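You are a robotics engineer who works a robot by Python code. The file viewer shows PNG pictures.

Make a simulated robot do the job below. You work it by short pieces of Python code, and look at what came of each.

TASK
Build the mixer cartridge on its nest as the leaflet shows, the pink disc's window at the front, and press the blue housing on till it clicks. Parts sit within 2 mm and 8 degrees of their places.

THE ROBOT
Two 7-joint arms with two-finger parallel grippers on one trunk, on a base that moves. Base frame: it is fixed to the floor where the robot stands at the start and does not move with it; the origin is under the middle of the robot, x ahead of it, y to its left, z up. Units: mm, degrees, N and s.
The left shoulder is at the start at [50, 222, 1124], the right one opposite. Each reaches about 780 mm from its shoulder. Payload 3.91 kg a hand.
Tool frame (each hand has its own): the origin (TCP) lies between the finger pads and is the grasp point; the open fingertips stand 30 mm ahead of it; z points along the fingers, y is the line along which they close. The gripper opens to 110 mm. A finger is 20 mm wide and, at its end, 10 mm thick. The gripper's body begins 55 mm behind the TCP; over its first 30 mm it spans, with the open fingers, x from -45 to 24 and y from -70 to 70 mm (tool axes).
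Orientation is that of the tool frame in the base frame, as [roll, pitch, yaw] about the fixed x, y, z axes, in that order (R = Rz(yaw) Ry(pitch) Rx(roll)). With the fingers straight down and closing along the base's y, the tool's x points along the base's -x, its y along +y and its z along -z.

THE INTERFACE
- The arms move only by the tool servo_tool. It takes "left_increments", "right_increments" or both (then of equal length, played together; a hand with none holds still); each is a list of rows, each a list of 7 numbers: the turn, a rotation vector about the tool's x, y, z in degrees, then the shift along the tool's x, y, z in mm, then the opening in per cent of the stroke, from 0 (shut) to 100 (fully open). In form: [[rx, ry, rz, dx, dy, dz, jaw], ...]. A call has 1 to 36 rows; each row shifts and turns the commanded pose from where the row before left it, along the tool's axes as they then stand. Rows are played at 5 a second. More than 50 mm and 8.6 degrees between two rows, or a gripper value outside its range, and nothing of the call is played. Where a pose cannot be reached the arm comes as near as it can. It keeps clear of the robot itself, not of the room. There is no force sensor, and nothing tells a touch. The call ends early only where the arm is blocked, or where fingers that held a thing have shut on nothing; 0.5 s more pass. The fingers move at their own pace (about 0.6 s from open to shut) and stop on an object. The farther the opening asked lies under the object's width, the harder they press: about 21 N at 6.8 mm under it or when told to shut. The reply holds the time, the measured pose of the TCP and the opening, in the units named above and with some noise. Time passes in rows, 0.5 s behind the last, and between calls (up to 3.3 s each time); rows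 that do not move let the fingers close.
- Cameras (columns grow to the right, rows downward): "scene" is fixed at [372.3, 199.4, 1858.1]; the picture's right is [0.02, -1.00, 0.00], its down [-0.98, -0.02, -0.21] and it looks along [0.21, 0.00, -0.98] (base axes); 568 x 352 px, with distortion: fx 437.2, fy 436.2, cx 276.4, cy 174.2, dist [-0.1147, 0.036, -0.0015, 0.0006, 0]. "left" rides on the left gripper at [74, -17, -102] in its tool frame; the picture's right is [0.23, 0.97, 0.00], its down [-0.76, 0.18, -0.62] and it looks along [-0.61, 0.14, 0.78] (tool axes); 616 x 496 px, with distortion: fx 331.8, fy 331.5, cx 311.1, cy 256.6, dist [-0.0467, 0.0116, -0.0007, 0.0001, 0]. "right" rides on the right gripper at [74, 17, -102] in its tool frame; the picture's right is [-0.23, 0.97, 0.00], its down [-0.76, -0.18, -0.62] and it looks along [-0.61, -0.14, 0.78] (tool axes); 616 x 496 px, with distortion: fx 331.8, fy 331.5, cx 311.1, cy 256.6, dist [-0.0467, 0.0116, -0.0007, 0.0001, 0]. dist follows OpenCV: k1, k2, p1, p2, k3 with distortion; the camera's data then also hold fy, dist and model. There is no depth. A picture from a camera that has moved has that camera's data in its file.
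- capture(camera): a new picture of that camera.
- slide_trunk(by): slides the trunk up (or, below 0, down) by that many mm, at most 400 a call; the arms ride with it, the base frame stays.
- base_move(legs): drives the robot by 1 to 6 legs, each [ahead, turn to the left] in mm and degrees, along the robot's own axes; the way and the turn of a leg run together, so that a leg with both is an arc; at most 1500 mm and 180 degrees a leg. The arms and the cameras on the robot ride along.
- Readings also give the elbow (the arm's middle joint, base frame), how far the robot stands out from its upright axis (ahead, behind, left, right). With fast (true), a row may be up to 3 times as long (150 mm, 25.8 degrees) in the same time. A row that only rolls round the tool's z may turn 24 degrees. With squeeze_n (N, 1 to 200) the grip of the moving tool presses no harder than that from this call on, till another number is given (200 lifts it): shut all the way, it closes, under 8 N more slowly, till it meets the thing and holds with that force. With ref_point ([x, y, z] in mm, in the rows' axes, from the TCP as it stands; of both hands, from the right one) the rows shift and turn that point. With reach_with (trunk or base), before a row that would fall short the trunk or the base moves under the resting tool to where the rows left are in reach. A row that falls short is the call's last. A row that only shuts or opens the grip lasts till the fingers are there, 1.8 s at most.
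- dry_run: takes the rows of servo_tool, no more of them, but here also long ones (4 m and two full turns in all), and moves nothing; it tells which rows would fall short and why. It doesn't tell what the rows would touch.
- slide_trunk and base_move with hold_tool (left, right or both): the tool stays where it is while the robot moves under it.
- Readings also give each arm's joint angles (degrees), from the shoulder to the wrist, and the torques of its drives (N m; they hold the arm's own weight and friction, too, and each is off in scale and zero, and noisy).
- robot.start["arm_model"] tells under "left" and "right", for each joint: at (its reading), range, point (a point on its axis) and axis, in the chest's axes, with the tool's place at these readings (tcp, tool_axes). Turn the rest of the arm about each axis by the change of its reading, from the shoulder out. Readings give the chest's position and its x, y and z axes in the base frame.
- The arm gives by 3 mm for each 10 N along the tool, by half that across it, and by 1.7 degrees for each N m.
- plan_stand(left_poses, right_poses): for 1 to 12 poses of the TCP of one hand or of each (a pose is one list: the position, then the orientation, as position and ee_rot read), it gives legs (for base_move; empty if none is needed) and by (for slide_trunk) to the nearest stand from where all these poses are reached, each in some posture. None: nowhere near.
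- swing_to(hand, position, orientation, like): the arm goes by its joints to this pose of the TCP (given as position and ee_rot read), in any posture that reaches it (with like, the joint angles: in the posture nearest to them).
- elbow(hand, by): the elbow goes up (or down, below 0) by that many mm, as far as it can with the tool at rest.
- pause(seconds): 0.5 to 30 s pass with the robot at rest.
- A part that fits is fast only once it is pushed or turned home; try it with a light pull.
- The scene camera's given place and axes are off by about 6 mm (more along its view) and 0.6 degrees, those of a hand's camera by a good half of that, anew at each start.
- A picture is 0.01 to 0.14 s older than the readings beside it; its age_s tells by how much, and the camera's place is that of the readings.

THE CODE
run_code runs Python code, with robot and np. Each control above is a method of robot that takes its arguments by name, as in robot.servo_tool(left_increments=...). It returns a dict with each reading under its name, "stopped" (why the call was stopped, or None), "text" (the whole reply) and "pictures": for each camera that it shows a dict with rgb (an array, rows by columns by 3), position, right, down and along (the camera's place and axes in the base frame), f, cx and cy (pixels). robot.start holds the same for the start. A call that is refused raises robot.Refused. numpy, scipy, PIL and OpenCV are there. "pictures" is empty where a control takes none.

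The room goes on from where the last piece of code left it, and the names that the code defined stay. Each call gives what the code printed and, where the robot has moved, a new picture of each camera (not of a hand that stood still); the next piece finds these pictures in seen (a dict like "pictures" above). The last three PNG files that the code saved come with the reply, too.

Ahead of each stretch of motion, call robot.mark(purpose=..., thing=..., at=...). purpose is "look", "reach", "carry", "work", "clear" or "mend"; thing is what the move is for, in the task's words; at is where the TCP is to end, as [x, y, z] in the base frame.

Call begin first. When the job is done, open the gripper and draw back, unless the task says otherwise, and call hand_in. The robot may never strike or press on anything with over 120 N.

Request:
begin()

```text
The code runs in /workdir/runs/start0.
time_s: 0.0
left_position: [300.9, 160.9, 1144.7]
left_ee_rot: [179.8, 0.1, -180.0]
left_grip_width: 110.0
left_joint angles: [108.3, 43.8, -64.9, 118.8, -57.7, 114.7, -94.7]
left_joint torques: [8.98, -1.1, 3.74, -2.6, -0.05, 0.02, -0.12]
left_elbow: [260.9, 416.9, 1204.9]
right_position: [316.1, -130.4, 1119.9]
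right_ee_rot: [180.0, 0.0, -180.0]
right_grip_width: 109.9
right_joint angles: [100.7, 36.9, -62.0, 117.7, -64.3, 115.2, -91.1]
right_joint torques: [9.98, -0.8, 4.55, -1.77, -0.07, 0.01, -0.08]
right_elbow: [294.8, -388.5, 1178.9]
trunk travel left (down, up): [-366.0, 116.0]
robot x, y, heading: [-0.7, -1.1, -0.1]
stands out: [368.0, 293.0, 484.0, 456.0]
chest position: [0.2, 0.0, 1123.8]
chest axes: [[1.0, 0.0, 0.0], [0.0, 1.0, 0.0], [0.0, 0.0, 1.0]]
at 0 s; pictures: scene, right, left
```

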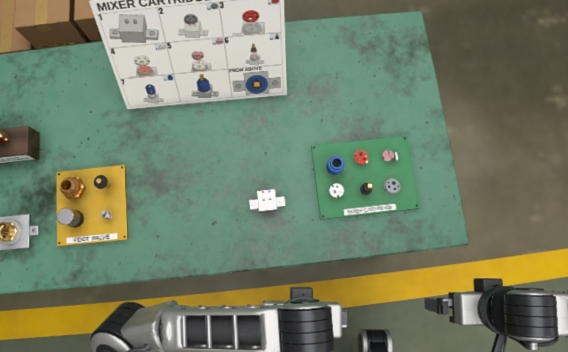

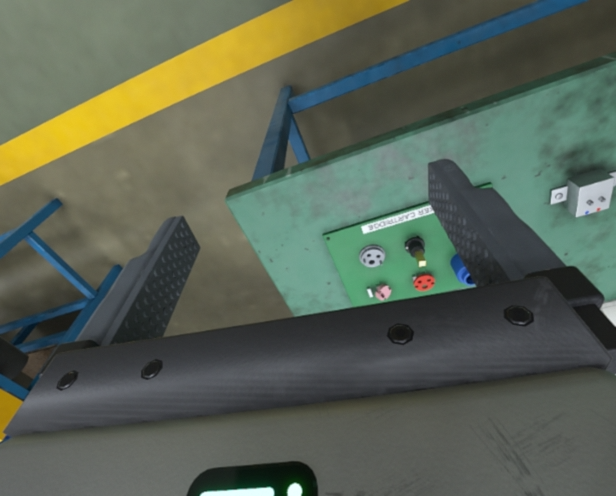

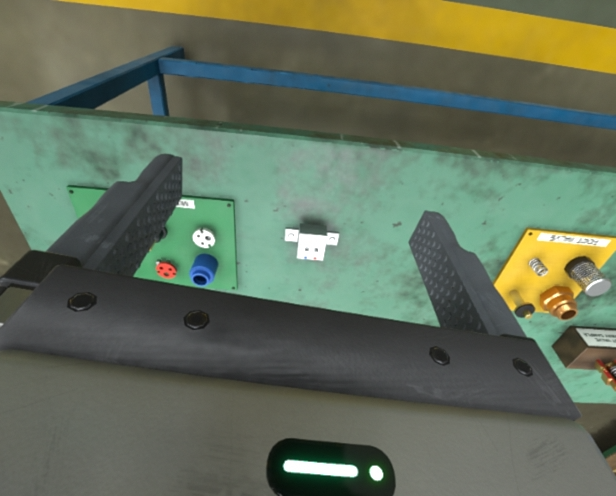

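```python
import numpy as np, cv2
from PIL import Image
print(robot.start.keys())
print(robot.start['arm_model'])
for k,p in robot.start['pictures'].items():
    print(k,{a:b for a,b in p.items() if a!='rgb'})
def crop(p,box,s,name):
    im=Image.fromarray(p['rgb'] if isinstance(p,dict) else p).crop(box)
    im=im.resize((int(im.width*s),int(im.height*s)),Image.BICUBIC); im.save(name)
P=robot.start['pictures']
def avg(cam,n=8):
    ps=[robot.capture(camera=cam)['pictures'][cam] for i in range(n)]
    p=dict(ps[0]); p['rgb']=np.mean([q['rgb'].astype(float) for q in ps],0).round().astype(np.uint8)
    for k in ['position','right','down','along']: p[k]=np.mean([q[k] for q in ps],0)
    return p
S0=avg('scene');L0=avg('left');R0=avg('right')
crop(S0,(85,0,305,120),6,'a.png')
crop(S0,(235,125,435,230),7,'b.png')
crop(L0,(130,180,350,300),6,'c.png')
```

```text
dict_keys(['stopped', 'text', 'time_s', 'left_position', 'left_ee_rot', 'left_grip_width', 'left_joint angles', 'left_joint torques', 'left_elbow', 'right_position', 'right_ee_rot', 'right_grip_width', 'right_joint angles', 'right_joint torques', 'right_elbow', 'trunk travel left (down, up)', 'robot x, y, heading', 'stands out', 'chest position', 'chest axes', 'pictures', 'arm_model'])
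{'left': {'at': [108.29, 43.84, -64.88, 118.81, -57.67, 114.68, -94.67], 'range': [[-66.0, 170.0], [-23.0, 147.0], [-147.0, 147.0], [2.0, 144.0], [-164.0, 164.0], [-115.0, 115.0], [-172.0, 172.0]], 'point': [[50.0, 157.8, 0.0], [50.0, 222.2, 0.0], [111.1, 284.1, 20.2], [263.1, 415.3, 79.3], [286.4, 337.7, 127.5], [301.2, 160.2, 209.0], [301.2, 160.3, 154.0]], 'axis': [[0.0, -1.0, 0.0], [-0.3138, 0.0, 0.9495], [-0.6849, -0.6926, -0.2263], [0.5632, -0.3061, -0.7675], [-0.0751, 0.906, -0.4165], [0.9965, 0.0832, 0.0013], [-0.0012, -0.0012, 1.0]], 'slides': [False, False, False, False, False, False, False], 'tcp': [301.4, 160.4, 19.0], 'tool_axes': [[-1.0, -0.0019, -0.0012], [-0.0019, 1.0, 0.0012], [0.0012, 0.0012, -1.0]]}, 'right': {'at': [100.72, 36.89, -61.97, 117.74, -64.31, 115.16, -91.11], 'range': [[-66.0, 170.0], [-23.0, 147.0], [-147.0, 147.0], [2.0, 144.0], [-164.0, 164.0], [-115.0, 115.0], [-172.0, 172.0]], 'point': [[50.0, -157.8, 0.0], [50.0, -222.2, 0.0], [120.2, -275.8, 13.3], [292.5, -386.8, 55.5], [312.1, -307.5, 102.6], [315.6, -130.4, 186.2], [315.6, -130.3, 131.2]], 'axis': [[0.0, -1.0, 0.0], [0.186, 0.0, -0.9826], [0.7858, -0.6003, 0.1488], [-0.4413, -0.3758, 0.8149], [0.0177, 0.9043, 0.4266], [-0.9998, 0.0198, -0.0003], [0.0004, 0.0016, -1.0]], 'slides': [False, False, False, False, False, False, False], 'tcp': [315.7, -130.1, -3.8], 'tool_axes': [[-1.0, 0.0004, -0.0004], [0.0004, 1.0, 0.0016], [0.0004, 0.0016, -1.0]]}}
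scene {'position': array([ 372.3,  199.4, 1858.1]), 'right': array([ 0.0207, -0.9998,  0.    ]), 'down': array([-0.9776, -0.0203, -0.2096]), 'along': array([ 0.2095,  0.0043, -0.9778]), 'f': 437.2, 'cx': 276.4, 'cy': 174.2, 'fy': 436.2, 'dist': array([-0.1147,  0.036 , -0.0015,  0.0006,  0.    ]), 'model': 'radial', 'age_s': 0.019}
right {'position': array([ 241.3, -112.2, 1222.5]), 'right': array([2.282e-01, 9.737e-01, 6.000e-04]), 'down': array([ 0.7609, -0.1787,  0.6238]), 'along': array([ 0.6074, -0.1419, -0.7817]), 'f': 331.8, 'cx': 311.1, 'cy': 256.6, 'fy': 331.5, 'dist': array([-0.0467,  0.0116, -0.0007,  0.0001,  0.    ]), 'model': 'radial', 'age_s': 0.036}
left {'position': array([ 226.6,  142.5, 1244.6]), 'right': array([-0.2293,  0.9733,  0.0011]), 'down': array([0.76  , 0.1784, 0.6249]), 'along': array([ 0.6081,  0.1441, -0.7807]), 'f': 331.8, 'cx': 311.1, 'cy': 256.6, 'fy': 331.5, 'dist': array([-0.0467,  0.0116, -0.0007,  0.0001,  0.    ]), 'model': 'radial', 'age_s': 0.049}
at 0 s; pictures: a.png, b.png, c.png
```

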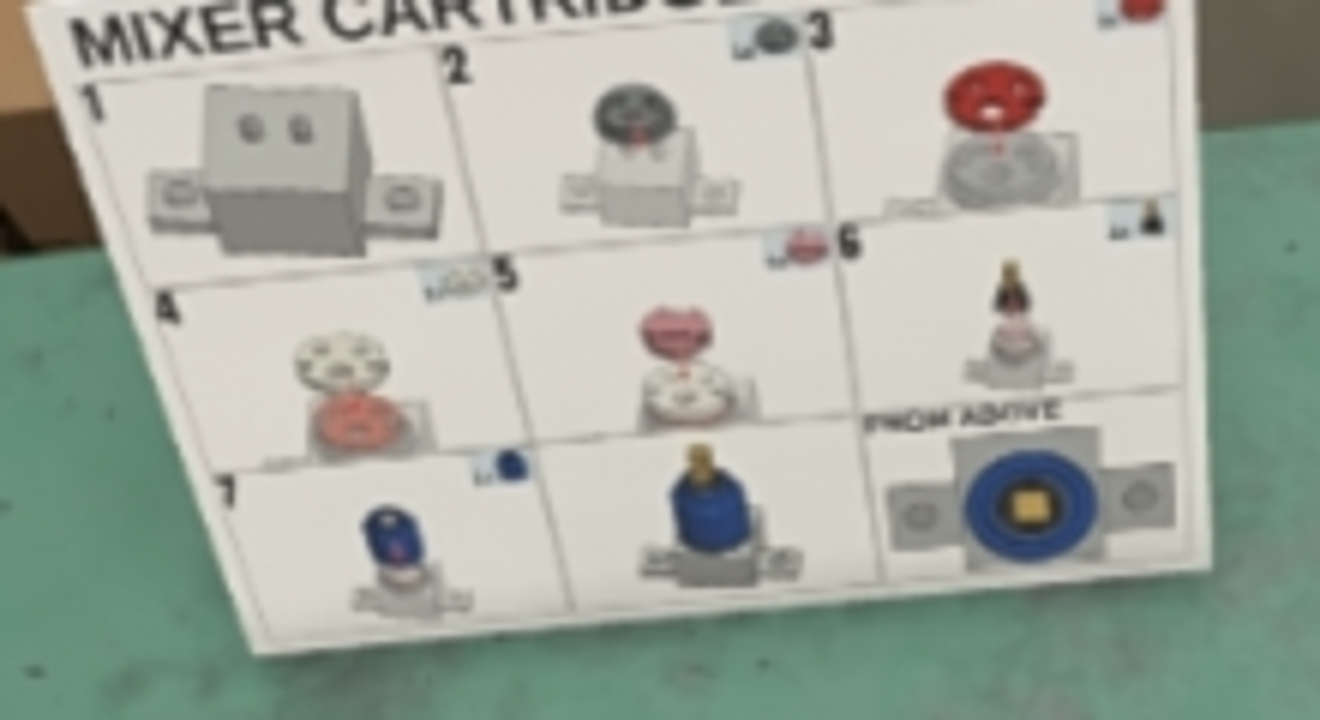

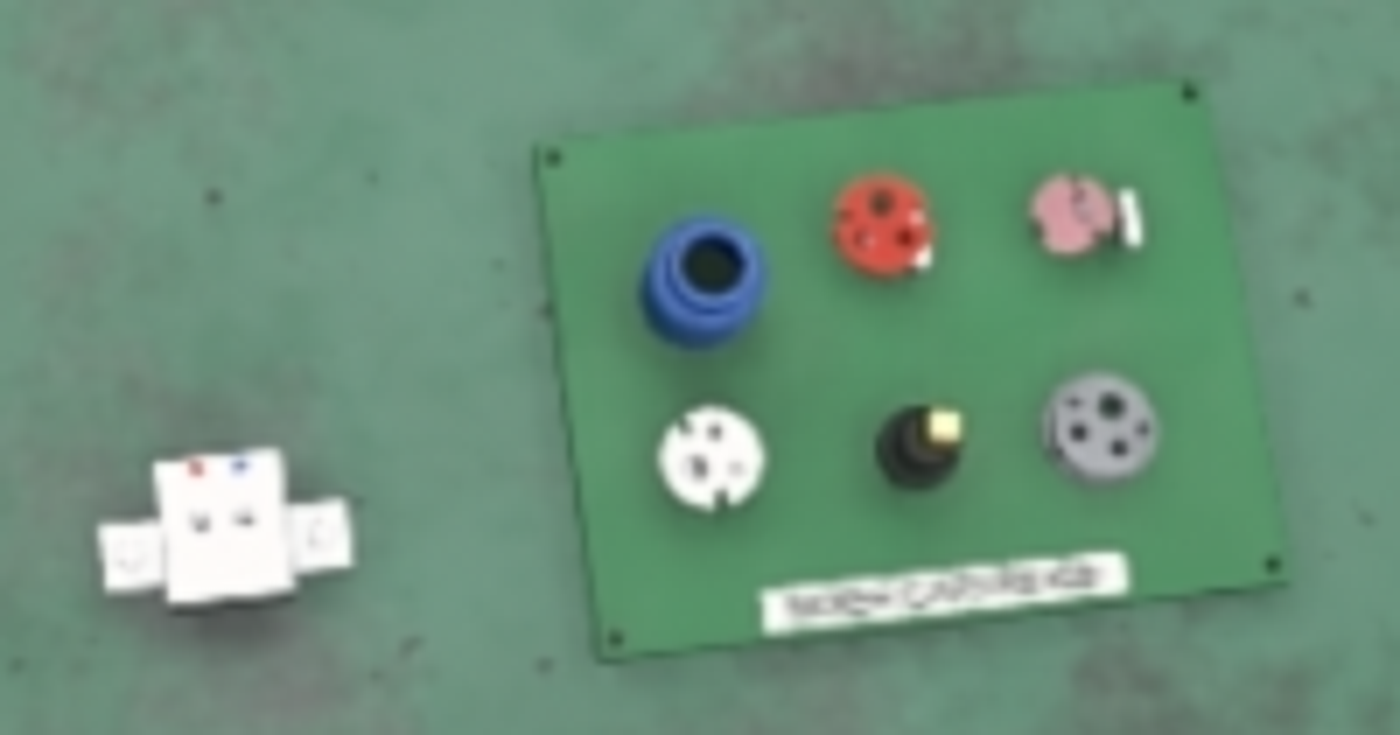

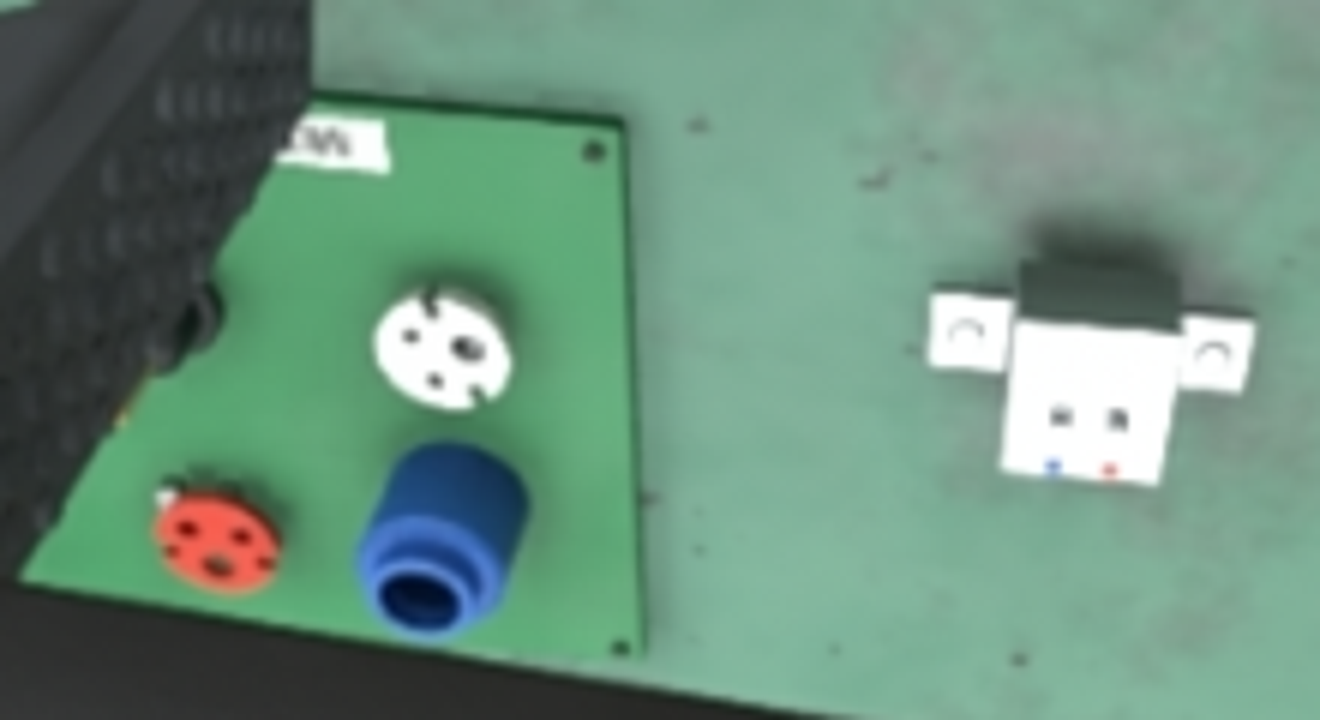

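```python
from scipy.spatial.transform import Rotation as Rot
from scipy.optimize import least_squares
def KD(p): return np.array([[p['f'],0,p['cx']],[0,p['fy'],p['cy']],[0,0,1.]]), np.array(p['dist'],float)
def RC(p):
    M=np.array([p['right'],p['down'],p['along']],float).T
    U,_,Vt=np.linalg.svd(M); return U@Vt
def ray(p,uv):
    K,D=KD(p); n=cv2.undistortPointsIter(np.array(uv,float).reshape(-1,1,2),K,D,None,None,(3,50,1e-9)).reshape(-1,2)
    d=np.c_[n,np.ones(len(n))]@RC(p).T
    d/=np.linalg.norm(d,axis=1)[:,None]
    return d[0] if np.ndim(uv)==1 else d
def proj(p,X):
    K,D=KD(p); Xc=(np.array(X,float).reshape(-1,3)-p['position'])@RC(p)
    x=Xc[:,0]/Xc[:,2]; y=Xc[:,1]/Xc[:,2]; r2=x*x+y*y
    k=1+D[0]*r2+D[1]*r2**2+D[4]*r2**3
    xd=x*k+2*D[2]*x*y+D[3]*(r2+2*x*x); yd=y*k+D[2]*(r2+2*y*y)+2*D[3]*x*y
    uv=np.c_[K[0,0]*xd+K[0,2],K[1,1]*yd+K[1,2]]
    return uv[0] if np.ndim(X)==1 else uv
def onz(p,uv,z):
    d=ray(p,uv); t=(z-p['position'][2])/d[...,2]
    return p['position']+d*np.asarray(t)[...,None]
def tri(obs):
    A=np.zeros((3,3));b=np.zeros(3)
    for p,uv in obs:
        d=ray(p,uv);M=np.eye(3)-np.outer(d,d);A+=M;b+=M@p['position']
    X=np.linalg.solve(A,b)
    return X.round(1),[ (proj(p,X)-uv).round(1) for p,uv in obs]
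def sb(x,y): return np.array([235+x/7-.5,125+y/7-.5])
def lc(x,y): return np.array([130+x/6-.5,180+y/6-.5])
for n,a,b in [('reddot',(195,467),(1109,470)),('bluedot',(240,465),(1053,467)),('nestFL',(168,604),(1181,334)),('nestFR',(296,592),(1015,321)),('trayscrew',(615,638),(594,151)),('trayscrew2',(553,157),(620,648)),('white',(712,457),(443,350)),('red',(882,224),(217,543)),('bluetop',(713,264),(420,596)),('earL',(132,555),(1213,354))]:
    print(n,tri([(S0,sb(*a)),(L0,lc(*b))]))
crop(R0,(320,190,500,320),7,'a.png')
crop(R0,(530,160,616,240),10,'b.png')
```

```text
reddot (array([552.5, 231.1, 825.8]), [array([ 2.4, -0.6]), array([ 3.6, -0.1])])
bluedot (array([552.8, 215.7, 828.7]), [array([ 2.4, -0.5]), array([ 3.6, -0. ])])
nestFL (array([505.6, 239. , 824.2]), [array([ 2.4, -0.7]), array([ 3.9, -0.2])])
nestFR (array([509.4, 195.9, 827.9]), [array([ 2.3, -0.4]), array([3.6, 0. ])])
trayscrew (array([496.4,  85.5, 810.3]), [array([2.4, 0.2]), array([3.9, 0.8])])
trayscrew2 (array([668.7, 106.8, 808.8]), [array([2.5, 0. ]), array([3.5, 0.4])])
white (array([558. ,  53.3, 822. ]), [array([2.4, 0.3]), array([3.8, 0.9])])
red (array([642. ,  -7.6, 821.5]), [array([2.4, 0.5]), array([3.7, 0.9])])
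bluetop (array([619.7,  56.2, 850.7]), [array([2.5, 0.3]), array([3.7, 0.7])])
earL (array([525.4, 253.6, 801.4]), [array([ 2.1, -0.7]), array([ 3.3, -0.3])])
at 0 s; pictures: a.png, b.png
```

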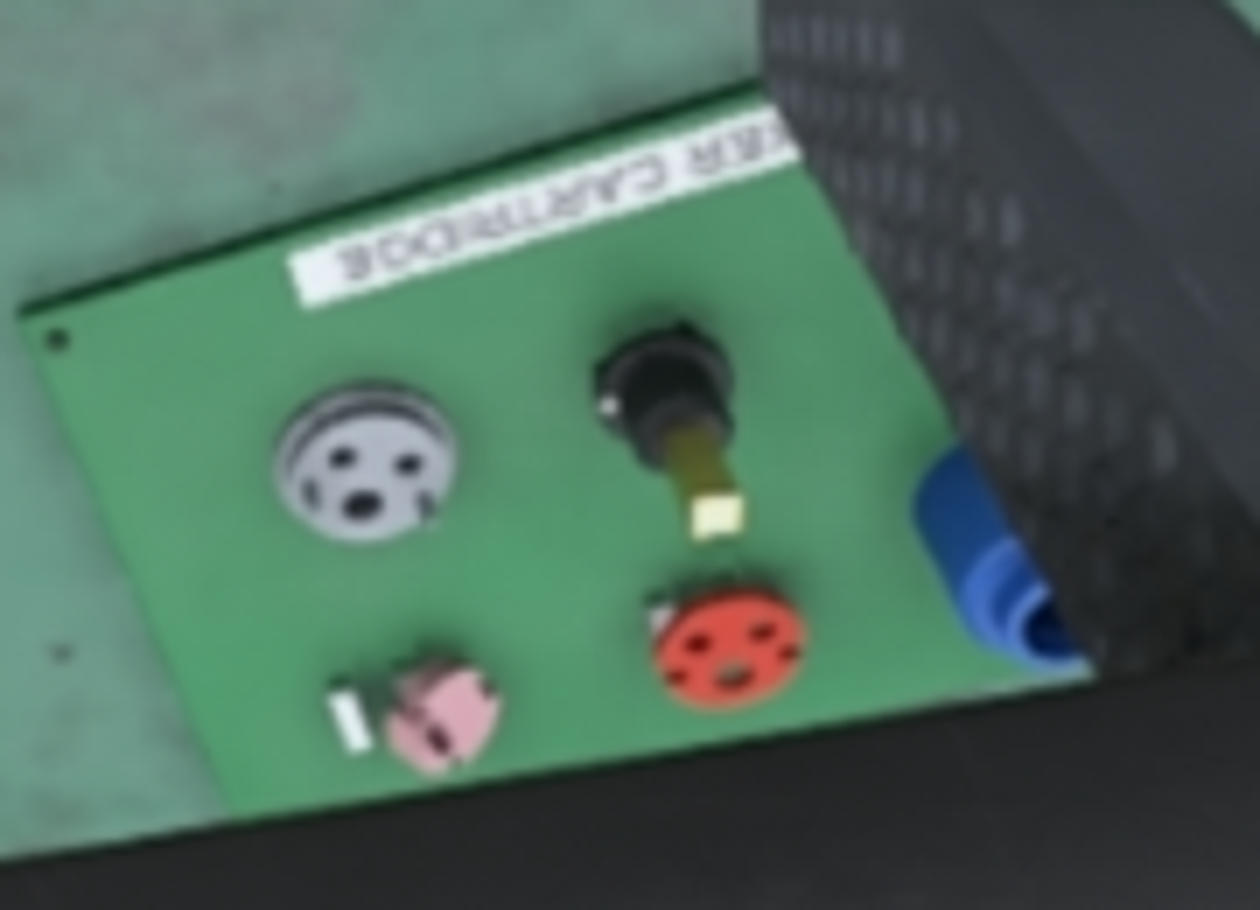

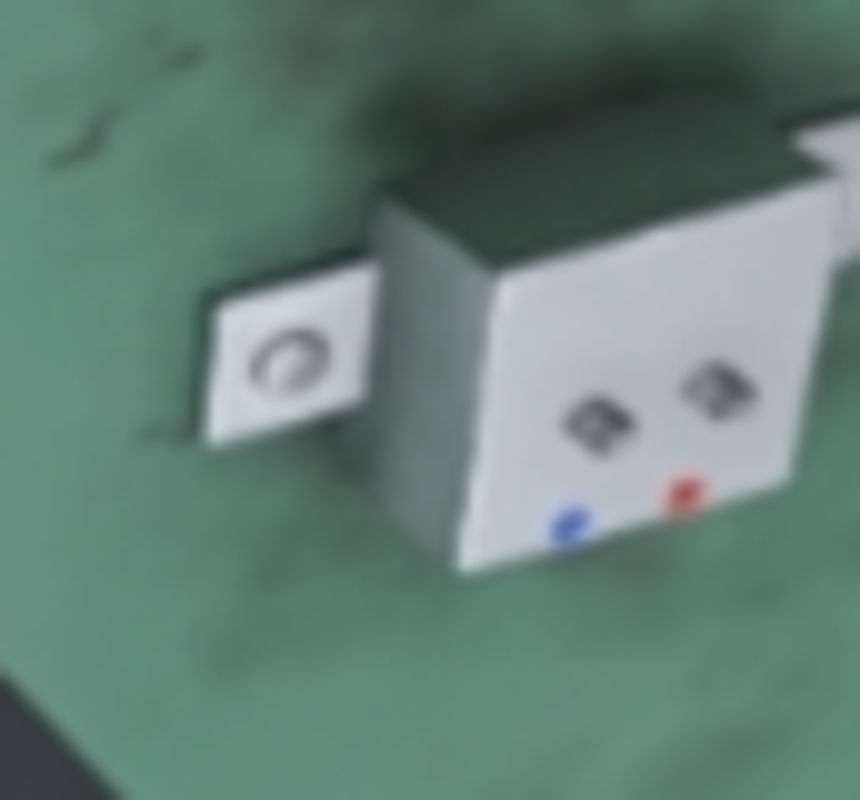

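```python
for uv in [(0,291),(234,268),(468,244),(422,11),(127,109),(287,95),(125,165),(128,240),(57,246)]: print(uv,onz(S0,uv,800).round())
print('bar',tri([(L0,np.array((160,65))),(R0,np.array((292,103)))]))
print('foot',tri([(L0,np.array((181,52))),(R0,np.array((287,89)))]))
def ra(x,y): return np.array([320+x/7-.5,190+y/7-.5])
def rb(x,y): return np.array([530+x/10-.5,160+y/10-.5])
print('reddot',tri([(L0,lc(1109,470)),(R0,rb(686,494))]))
print('bluedot',tri([(L0,lc(1053,467)),(R0,rb(570,527))]))
print('nestFR',tri([(L0,lc(1015,321)),(R0,rb(497,275))]))
print('red',tri([(L0,lc(217,543)),(R0,ra(730,650))]))
print('blue',tri([(L0,lc(420,596)),(R0,ra(1065,625))]))
print('earR',tri([(L0,lc(967,333)),(R0,rb(290,365))]))
for n,a,b in [('grey',(1103,424),(367,475)),('pink',(1072,213),(443,718)),('stem',(944,425),(717,516)),('red',(882,224),(730,650)),('screw',(1273,564),(57,339))]:
    print(n,tri([(S0,sb(*a)),(R0,ra(*b))]))
poses=[[530,218,870,180,0,180],[530,218,980,180,0,180],[575,-85,845,180,0,180],[650,-80,845,180,0,180],[620,55,950,180,0,180]]
print(robot.plan_stand(right_poses=poses))
print(robot.plan_stand(left_poses=poses))
```

```text
(0, 291) [289. 878. 800.]
(234, 268) [368. 300. 800.]
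(468, 244) [ 433. -269.  800.]
(422, 11) [1070. -189.  800.]
(127, 109) [764. 596. 800.]
(287, 95) [809. 181. 800.]
(125, 165) [615. 586. 800.]
(128, 240) [427. 562. 800.]
(57, 246) [406. 742. 800.]
bar (array([ 457.4, -216.5,  248.3]), [array([-0. ,  0.1]), array([-0. , -0.1])])
foot (array([ 473.1, -253.9,  -54.5]), [array([-0. ,  0.8]), array([-0.2, -0.7])])
reddot (array([552.6, 224.7, 830.6]), [array([-0.2,  1. ]), array([-0.2, -1.2])])
bluedot (array([554.8, 209.9, 830.6]), [array([-0.2,  1. ]), array([-0.2, -1.1])])
nestFR (array([511.6, 190.4, 829.1]), [array([-0.2,  0.9]), array([-0.1, -1.1])])
red (array([647.2, -15.4, 819.4]), [array([-0.4,  1.6]), array([-0.3, -1.6])])
blue (array([625. ,  49.3, 849.9]), [array([-0.5,  2. ]), array([-0.4, -2.2])])
earR (array([534.8, 181.2, 806.6]), [array([-0.3,  1.4]), array([-0.2, -1.6])])
grey (array([578.3, -86.9, 812.8]), [array([ 2.7, -1.4]), array([ 3.5, -3.1])])
pink (array([653. , -77.4, 818.8]), [array([ 2.9, -1.3]), array([ 3.6, -2.9])])
stem (array([568.9, -20.5, 856.4]), [array([ 2.6, -1.6]), array([ 3.7, -3.5])])
red (array([648.4,  -8.9, 816.6]), [array([ 2.5, -1.5]), array([ 3.3, -2.9])])
screw (array([ 529.9, -147.8,  807.1]), [array([ 2.9, -1.1]), array([ 3.8, -3.1])])
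{'stopped': None, 'text': 'legs: [[0.0, 63.4], [167.7, 0.0], [0.0, -48.4]]\nby: 0.0', 'legs': [[0.0, 63.4], [167.7, 0.0], [0.0, -48.4]], 'by': 0.0, 'pictures': {}}
{'stopped': None, 'text': 'legs: [[0.0, -45.0], [106.1, 0.0], [0.0, 15.0]]\nby: 0.0', 'legs': [[0.0, -45.0], [106.1, 0.0], [0.0, 15.0]], 'by': 0.0, 'pictures': {}}
at 0 s; pictures: scene
```

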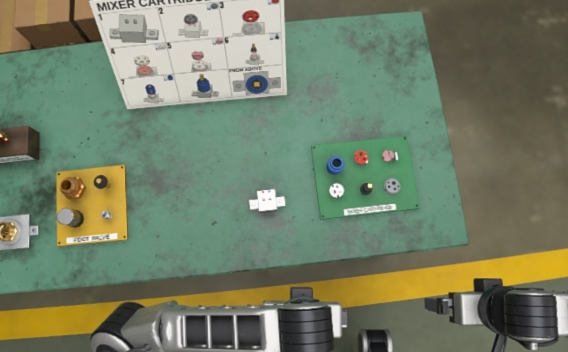

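```python
crop(S0,(200,230,568,352),4,'a.png')
AM=robot.start['arm_model']
def fk(h,q,full=False):
    m=AM[h]; T=np.eye(4); pts=[]
    for i in range(7):
        a=np.array(m['axis'][i]);a/=np.linalg.norm(a);p=np.array(m['point'][i])
        pts.append(T[:3,:3]@p+T[:3,3])
        R=Rot.from_rotvec(a*np.radians(q[i]-m['at'][i])).as_matrix()
        E=np.eye(4);E[:3,:3]=R;E[:3,3]=p-R@p;T=T@E
    pos=T[:3,:3]@np.array(m['tcp'])+T[:3,3]; R=T[:3,:3]@np.array(m['tool_axes']).T
    return (pos,R,np.array(pts)) if full else (pos,R)
def ik(h,pos,R,q0,base=(0,0,0),cz=1123.8):
    Rb=Rot.from_euler('z',base[2],degrees=True).as_matrix()
    pc=Rb.T@(np.array(pos,float)-[base[0],base[1],cz]); Rc=Rb.T@R
    rg=np.array(AM[h]['range']); q0=np.clip(q0,rg[:,0]+.1,rg[:,1]-.1)
    def f(q):
        p,r=fk(h,q); return np.r_[p-pc,Rot.from_matrix(Rc.T@r).as_rotvec()*300,(q-q0)*0.01]
    s=least_squares(f,q0,bounds=(rg[:,0],rg[:,1])); return s.x.round(1),np.linalg.norm(s.fun[:6]).round(1)
def E(r): return Rot.from_euler('xyz',r,degrees=True).as_matrix()
def down(yaw): return E([180,0,yaw])
q=np.array(AM['right']['at'])
for base in [(58,13,25)]:
  for pos in [(532,213,865),(532,213,960),(578,-90,845),(653,-80,845),(625,50,960)]:
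    print(base,pos,ik('right',pos,down(187),q,base))
for yaw in [180,150,120,90,60,30,0,-30]:
    q,e=ik('right',(578,-90,845),down(yaw),q,(58,13,25));print(yaw,q,e)
```

```text
(58, 13, 25) (532, 213, 865) (array([  80.7,    9.3,  -88.6,   66.7,  -98.4,   86.3, -104.5]), np.float64(0.0))
(58, 13, 25) (532, 213, 960) (array([  89.6,    9.7,  -83.9,   68.2,  -92.6,   95.4, -103.6]), np.float64(0.0))
(58, 13, 25) (578, -90, 845) (array([  71.8,   63.1,  -83.7,  102.3, -100.2,   82. , -122.6]), np.float64(0.0))
(58, 13, 25) (653, -80, 845) (array([  74.5,   53.3,  -83.4,   80.6,  -98.1,   82.7, -134.7]), np.float64(0.0))
(58, 13, 25) (625, 50, 960) (array([  87.3,   35.9,  -80.6,   78. ,  -93.8,   97.2, -120.4]), np.float64(0.0))
180 [  71.6   63.1  -83.4  102.3 -100.2   82.1 -115.6] 0.0
150 [  70.7   63.1  -82.3  102.3 -100.5   82.5  -85.7] 0.0
120 [  69.8   63.   -81.2  102.3 -100.9   83.   -55.7] 0.0
90 [  68.9   62.9  -80.   102.3 -101.2   83.4  -25.8] 0.0
60 [  67.9   62.9  -78.8  102.3 -101.5   83.8    4.1] 0.0
30 [  67.    62.8  -77.5  102.3 -101.9   84.3   34. ] 0.0
0 [  65.9   62.7  -76.2  102.3 -102.3   84.8   63.9] 0.0
-30 [  64.9   62.5  -74.8  102.3 -102.7   85.3   93.7] 0.0
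at 0 s; pictures: a.png
```

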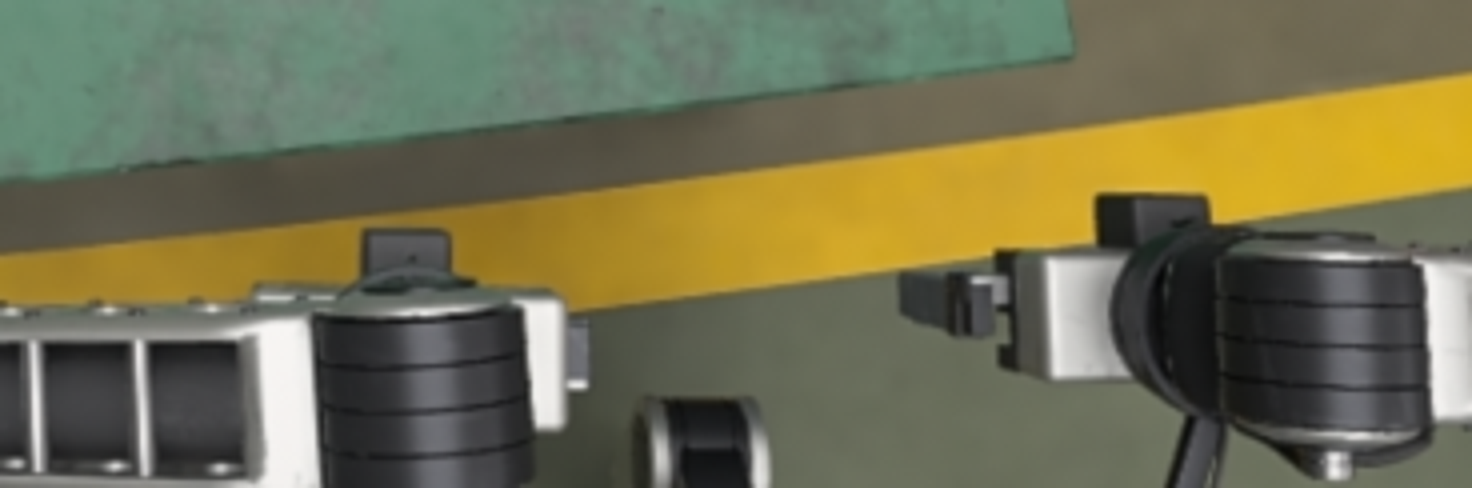

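```python
c=robot.capture(camera='right'); print(c.keys(), c['text'])
A=np.array([robot.capture(camera='right')['pictures']['right']['position'] for i in range(10)]);print(A.mean(0),A.std(0))
A=np.array([robot.capture(camera='right')['pictures']['right']['along'] for i in range(10)]);print(A.mean(0),A.std(0))
for h in ['left','right']:
    p=robot.start['pictures'][h]; R=E(robot.start[h+'_ee_rot']); print(h,R.T@(p['position']-robot.start[h+'_position']),(R.T@RC(p)).T.round(4), robot.start[h+'_ee_rot'])
print(robot.dry_run(right_increments=[[0,0,0,0,0,10,100]]))
CAMT={'left':np.array([74,-17,-102.]),'right':np.array([74,17,-102.])}
def pose_zx(z,x):
    z=np.array(z,float);z/=np.linalg.norm(z);x=np.array(x,float);x-=z*(x@z);x/=np.linalg.norm(x);return np.c_[x,np.cross(z,x),z]
def hd(a,e=0): a,e=np.radians([a,e]); return np.array([np.cos(a)*np.cos(e),np.sin(a)*np.cos(e),np.sin(e)])
base=(107,21,22)
ql=np.array(AM['left']['at'])
R=pose_zx(hd(-3,-54),[0,0,-1]); cam=np.array([560,365,1080]); pos=cam-R@CAMT['left']
q,e=ik('left',pos,R,ql,base);print(pos,q,e)
for roll in [0,20,40]:
    z=hd(-52,-18); x0=hd(38); up=np.cross(z,x0); x=x0*np.cos(np.radians(roll))+up*np.sin(np.radians(roll))
    R=pose_zx(z,x); v=z*np.cos(np.radians(13))-x*np.sin(np.radians(13)); cam=np.array([532,213,845])-225*v; pos=cam-R@CAMT['left']
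    q2,e=ik('left',pos,R,q,base);print(roll,cam.round(),pos.round(),(pos+30*z).round(),q2,e)
    print(fk('left',q2,True)[2][[3,5]]@Rot.from_euler('z',22,degrees=True).as_matrix().T+[107,21,1124])
```

```text
dict_keys(['stopped', 'text', 'taken', 'pictures']) taken
[ 241.3 -112.2 1222.5] [0.00000000e+00 1.42108547e-14 0.00000000e+00]
[ 0.6074 -0.1419 -0.7817] [0.00000000e+00 2.77555756e-17 0.00000000e+00]
left [  74.12552853  -18.0507197  -100.09314431] [[ 0.2293  0.9733  0.0019]
 [-0.7611  0.1806 -0.623 ]
 [-0.6067  0.1414  0.7822]] [179.8, 0.1, -180.0]
right [  74.8   18.2 -102.6] [[-2.282e-01  9.736e-01 -6.000e-04]
 [-7.609e-01 -1.787e-01 -6.238e-01]
 [-6.074e-01 -1.419e-01  7.816e-01]] [180.0, 0.0, -180.0]
{'stopped': None, 'text': 'every row is in reach', 'every row is in reach': '', 'pictures': {}}
[ 680.54685357  375.70573699 1040.97637524] [  95.    23.8  -84.4   62.3  -98.5   63.9 -164.8] 0.0
0 [444. 408. 913.] [448. 282. 897.] [466. 260. 888.] [ 126.6   40.7 -144.9  117.4 -164.   -11.6 -172. ] 159.7
[[ 183.22937864  491.46928732 1249.76631694]
 [ 383.60770739  367.10244138 1083.22871699]]
20 [444. 402. 929.] [443. 282. 889.] [461. 259. 880.] [ 136.8   25.6 -145.3  129.  -164.     9.8 -172. ] 220.6
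[[ 210.37819648  430.15802448 1311.91013092]
 [ 356.19712937  280.83984115 1112.42509855]]
40 [440. 393. 944.] [440. 284. 879.] [458. 261. 870.] [ 139.    -0.2 -140.7  141.7 -164.    46.9 -172. ] 260.2
[[ 267.12600744  310.67775778 1338.38698455]
 [ 287.9472079   187.06263203 1078.31173102]]
at 0 s; pictures: scene
```

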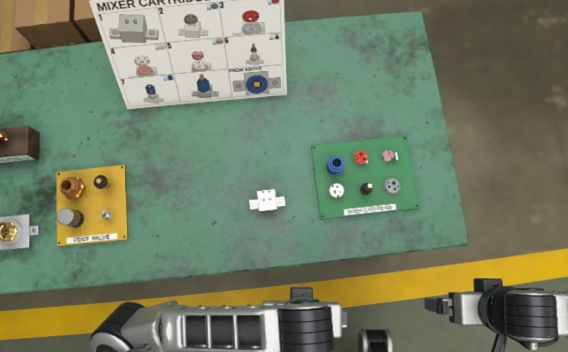

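```python
Rb=Rot.from_euler('z',22,degrees=True).as_matrix()
for a in [-80,-70,-60]:
  for el in [-18,-25]:
    for roll in [0,20]:
        z=hd(a,el); x0=hd(a-90); up=np.cross(x0,z); x=x0*np.cos(np.radians(roll))+up*np.sin(np.radians(roll))
        R=pose_zx(z,x); v=z*np.cos(np.radians(15))-x*np.sin(np.radians(15)); cam=np.array([532,213,850])-220*v; pos=cam-R@CAMT['left']
        q2,e=ik('left',pos,R,ql,base);print(a,el,roll,cam.round(),pos.round(),(pos+30*z).round(),q2,e,(fk('left',q2,True)[2][[3,5]]@Rb.T+[107,21,1124]).round().tolist())
a=robot.capture(camera='right')['pictures']['right']['rgb'].astype(float);b=robot.capture(camera='right')['pictures']['right']['rgb'].astype(float);print((a-b).std())
```

```text
-80 -18 0 [441. 402. 916.] [530. 325. 868.] [535. 297. 859.] [  38.1   14.8   -8.8   63.   -90.   102.6 -172. ] 18.9 [[222.0, 386.0, 909.0], [488.0, 495.0, 939.0]]
-80 -18 20 [445. 397. 934.] [523. 325. 863.] [528. 297. 854.] [  51.4   32.6  -54.4   57.3  -50.4   83.1 -165.8] 0.0 [[210.0, 460.0, 971.0], [491.0, 503.0, 923.0]]
-80 -25 0 [442. 393. 940.] [530. 322. 881.] [535. 295. 869.] [  41.6   17.6  -15.5   63.4  -89.9  100.6 -172. ] 2.1 [[227.0, 401.0, 923.0], [499.0, 490.0, 963.0]]
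-80 -25 20 [447. 385. 957.] [523. 322. 877.] [528. 296. 864.] [  54.7   35.6  -57.9   64.3  -54.    79.6 -159.6] 0.0 [[207.0, 473.0, 987.0], [493.0, 492.0, 957.0]]
-70 -18 0 [409. 383. 916.] [510. 323. 868.] [520. 296. 859.] [  34.6   31.7  -29.6   73.7  -68.1   79.1 -172. ] 0.0 [[164.0, 443.0, 921.0], [448.0, 492.0, 927.0]]
-70 -18 20 [415. 379. 934.] [503. 322. 863.] [513. 295. 854.] [  43.2   41.8  -52.    75.   -49.6   67.8 -159.2] 0.0 [[156.0, 482.0, 963.0], [442.0, 492.0, 922.0]]
-70 -25 0 [413. 375. 940.] [511. 320. 881.] [521. 294. 869.] [  47.8   42.7  -53.7   78.9  -56.6   67.  -170.2] 0.0 [[164.0, 489.0, 978.0], [452.0, 482.0, 961.0]]
-70 -25 20 [419. 368. 957.] [504. 319. 877.] [513. 294. 864.] [  48.7   44.7  -57.2   80.4  -53.8   64.8 -151.8] 0.0 [[158.0, 494.0, 985.0], [445.0, 481.0, 958.0]]
-60 -18 0 [382. 360. 916.] [492. 317. 868.] [506. 292. 859.] [  33.9   46.8  -45.4   88.4  -54.5   55.  -171. ] 0.0 [[114.0, 487.0, 954.0], [401.0, 474.0, 927.0]]
-60 -18 20 [388. 356. 934.] [485. 315. 863.] [499. 290. 854.] [  35.6   49.3  -50.4   89.6  -50.2   52.  -153.7] 0.0 [[110.0, 494.0, 964.0], [395.0, 471.0, 922.0]]
-60 -25 0 [386. 351. 940.] [493. 314. 881.] [507. 291. 869.] [  42.6   50.7  -54.3   92.8  -58.3   51.7 -162.2] 0.0 [[122.0, 504.0, 984.0], [407.0, 464.0, 962.0]]
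-60 -25 20 [393. 346. 957.] [486. 313. 877.] [500. 289. 864.] [  44.4   52.8  -58.8   94.1  -54.9   49.  -144.4] 0.0 [[118.0, 509.0, 993.0], [400.0, 462.0, 957.0]]
1.2213962719492168
at 0 s; pictures: none, as the robot has not moved
```

```python
CAMT={'left':np.array([74.4,-17.4,-102.2]),'right':np.array([74.4,17.4,-102.2])}
def camrot(s):
    az=np.radians(13.16)*s; t=np.radians(38.58)
    al=np.array([-np.sin(t)*np.cos(az),-np.sin(t)*np.sin(az),np.cos(t)]); r=np.array([-np.sin(az),np.cos(az),0]); return np.c_[r,np.cross(al,r),al]
CAMR={'left':camrot(-1),'right':camrot(1)}
def tool_of(p,h):
    R=RC(p)@CAMR[h].T; return p['position']-R@CAMT[h],R
def now(h): return tool_of(robot.capture(camera=h)['pictures'][h],h)
def eul(R): return Rot.from_matrix(R).as_euler('xyz',degrees=True).round(2)
LOG=[]
def rep(r,hs=('right',)):
    LOG.append(r)
    if r['stopped']: print('STOPPED',r['stopped'])
    for h in hs:
        p,R=now(h); r[h+'_cam']=(p,R)
        print(h,'cam-pose',p.round(2),eul(R),'read',r.get(h+'_position'),r.get(h+'_ee_rot'),'w',r.get(h+'_grip_width'),'\n  q',r.get(h+'_joint angles'),'tq',r.get(h+'_joint torques'),'t',r.get('time_s'),'chest',r.get('chest position'))
robot.mark(purpose='reach',thing='grey base of the mixer cartridge',at=[449,18,1120])
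r=robot.base_move(legs=[[110,22]]); print(r['text']); rep(r,('left','right'))
R1=avg('right');L1=avg('left')
```

```text
time_s: 1.9
left_position: [327.0, 283.0, 1143.1]
left_ee_rot: [179.9, 0.1, -157.9]
left_grip_width: 110.0
left_joint angles: [108.2, 43.9, -64.8, 118.8, -57.7, 114.7, -94.7]
left_joint torques: [8.83, -1.35, 3.57, -2.69, -0.05, 0.01, -0.13]
left_elbow: [195.8, 504.4, 1203.6]
right_position: [449.4, 18.2, 1119.8]
right_ee_rot: [179.8, 0.0, -158.0]
right_grip_width: 109.9
right_joint angles: [100.6, 37.0, -61.9, 117.9, -64.3, 115.1, -91.1]
right_joint torques: [9.76, -0.67, 4.64, -1.72, -0.05, 0.02, -0.09]
right_elbow: [522.0, -226.6, 1179.7]
trunk travel left (down, up): [-366.0, 116.0]
robot x, y, heading: [106.8, 22.2, 21.7]
stands out: [368.0, 293.0, 484.0, 456.0]
chest position: [107.0, 22.4, 1124.1]
chest axes: [[0.9275, 0.3738, -0.0001], [-0.3738, 0.9275, -0.0002], [0.0001, 0.0002, 1.0]]
left cam-pose [ 327.26  283.44 1142.83] [ 1.7999e+02  2.0000e-02 -1.5808e+02] read [327.0, 283.0, 1143.1] [179.9, 0.1, -157.9] w 110.0 
  q [108.2, 43.9, -64.8, 118.8, -57.7, 114.7, -94.7] tq [8.83, -1.35, 3.57, -2.69, -0.05, 0.01, -0.13] t 1.9 chest [107.0, 22.4, 1124.1]
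right cam-pose [ 447.61   20.78 1119.55] [ 179.84   -0.   -158.09] read [449.4, 18.2, 1119.8] [179.8, 0.0, -158.0] w 109.9 
  q [100.6, 37.0, -61.9, 117.9, -64.3, 115.1, -91.1] tq [9.76, -0.67, 4.64, -1.72, -0.05, 0.02, -0.09] t 1.9 chest [107.0, 22.4, 1124.1]
at 2 s; pictures: scene, right, left
```

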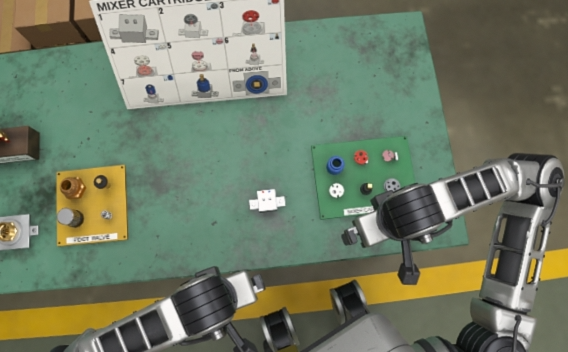

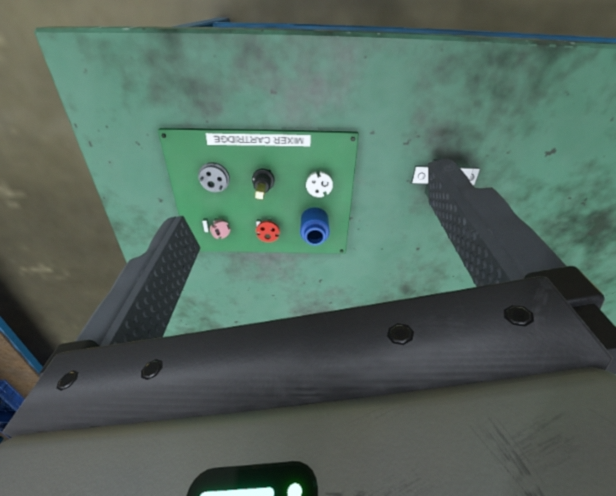

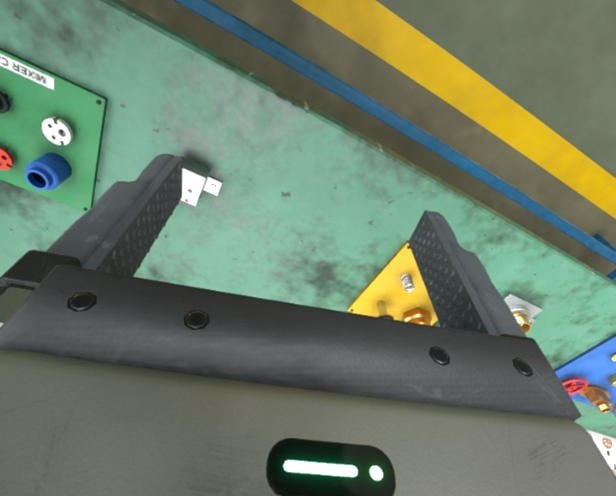

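```python
from scipy.spatial.transform import Slerp
from scipy.interpolate import PchipInterpolator
def fkw(r,h):
    p,R=fk(h,r[h+'_joint angles']); C=np.array(r['chest axes']).T; return C@p+r['chest position'],C@R
print(fkw(r,'right')[0],fkw(r,'left')[0])
JAW={'left':100.,'right':100.}
def path(p0,R0,wps,R1,n=None,vmax=42,wmax=8.2,rspan=(0,1)):
    """smooth path through waypoints; the turn is spread over rspan of the rows"""
    pts=np.array([p0]+[np.array(w,float) for w in wps]); seg=np.maximum(np.linalg.norm(np.diff(pts,axis=0),axis=1),1e-6)
    s=np.r_[0,np.cumsum(seg**0.7)]; s/=s[-1]; f=PchipInterpolator(s,pts,axis=0)
    rv=R1 if np.ndim(R1)==1 else Rot.from_matrix(R1@R0.T).as_rotvec(degrees=True)
    def trap(t,a):
        t=np.clip(t,0,1); return np.where(t<a,t*t/(2*a),np.where(t>1-a,1-a-(1-t)**2/(2*a),t-a/2))/(1-a)
    k=n or 1
    while True:
        t=np.arange(k+1)/k; P=f(trap(t,.25)); u=trap((t-rspan[0])/(rspan[1]-rspan[0]),.12)
        if np.linalg.norm(np.diff(P,axis=0),axis=1).max()<=vmax and np.diff(u).max()*np.linalg.norm(rv)<=wmax: break
        k+=1
    return [(P[i],Rot.from_rotvec(np.array(rv)*u[i],degrees=True).as_matrix()@R0) for i in range(k+1)]
def rows(h,poses,jaw=None,jspan=(0,1)):
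    out=[];j0=JAW[h];j1=j0 if jaw is None else jaw;k=len(poses)-1
    for i in range(k):
        (p0,R0_),(p1,R1_)=poses[i],poses[i+1]
        u=np.clip(((i+1)/k-jspan[0])/(jspan[1]-jspan[0]),0,1)
        out.append([float(v) for v in np.r_[Rot.from_matrix(R0_.T@R1_).as_rotvec(degrees=True),R0_.T@(p1-p0),j0+(j1-j0)*u]])
    return out
CMD={h:now(h) for h in ['left','right']}
def play(d,**kw):
    r=robot.servo_tool(**{h+'_increments':v[1] for h,v in d.items()},**kw)
    for h,v in d.items(): CMD[h]=v[0][-1]; JAW[h]=v[1][-1][6]
    rep(r,tuple(d))
    for h in d:
        p,R=r[h+'_cam']; print('  err',h,(p-CMD[h][0]).round(2),Rot.from_matrix(R@CMD[h][1].T).as_rotvec(degrees=True).round(2),'fk',fkw(r,h)[0].round(1))
    return r
Rl=pose_zx(hd(-3,-54),[0,0,-1]); posl=np.array([560,365,1080])-Rl@CAMT['left']
pl=path(*CMD['left'],[posl],Rl); n=len(pl)-1
pr=path(*CMD['right'],[(560,-50,985)],down(180),n=n)
rl,rr=rows('left',pl),rows('right',pr); print(len(rl),len(rr))
d=robot.dry_run(left_increments=rl,right_increments=rr); print(d['text'])
if 'every row' in d['text']:
    robot.mark(purpose='look',thing='leaflet',at=[float(v) for v in posl])
    r=play({'left':(pl,rl),'right':(pr,rr)})
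    R2=avg('right');L2=avg('left')
    Image.fromarray(L2['rgb'][:330]).rotate(180).resize((616*3,990),Image.BICUBIC).save('a.png')
    Image.fromarray(R2['rgb'][:330]).resize((616*3,990),Image.BICUBIC).save('b.png')
```

```text
[ 448.17492459   19.34258452 1119.76269174] [ 326.64920543  284.14989065 1142.98844822]
13 13
every row is in reach
left cam-pose [ 679.75  376.17 1041.64] [179.9   35.94 177.05] read [679.5, 376.9, 1042.1] [-180.0, 36.0, 177.0] w 110.0 
  q [94.1, 23.8, -82.5, 62.6, -100.0, 64.9, -164.7] tq [15.85, -0.09, 5.06, 0.33, -0.27, -0.59, -0.08] t 4.9 chest [107.2, 22.3, 1124.2]
right cam-pose [559.95 -52.57 984.65] [-1.7996e+02 -1.2000e-01 -1.7977e+02] read [560.8, -52.4, 985.1] [-179.9, -0.2, -179.9] w 109.9 
  q [96.4, 58.9, -87.6, 115.2, -83.5, 95.8, -101.5] tq [10.0, -0.93, 5.64, -0.39, -0.05, 0.0, -0.09] t 4.9 chest [107.2, 22.3, 1124.2]
  err left [-1.26  0.08  0.59] [0.08 0.06 0.11] fk [ 680.4  376.7 1042.1]
  err right [-0.05 -2.57 -0.35] [-0.04  0.12  0.23] fk [560.9 -51.8 984.9]
at 5 s; pictures: scene, right, left, a.png, b.png
```

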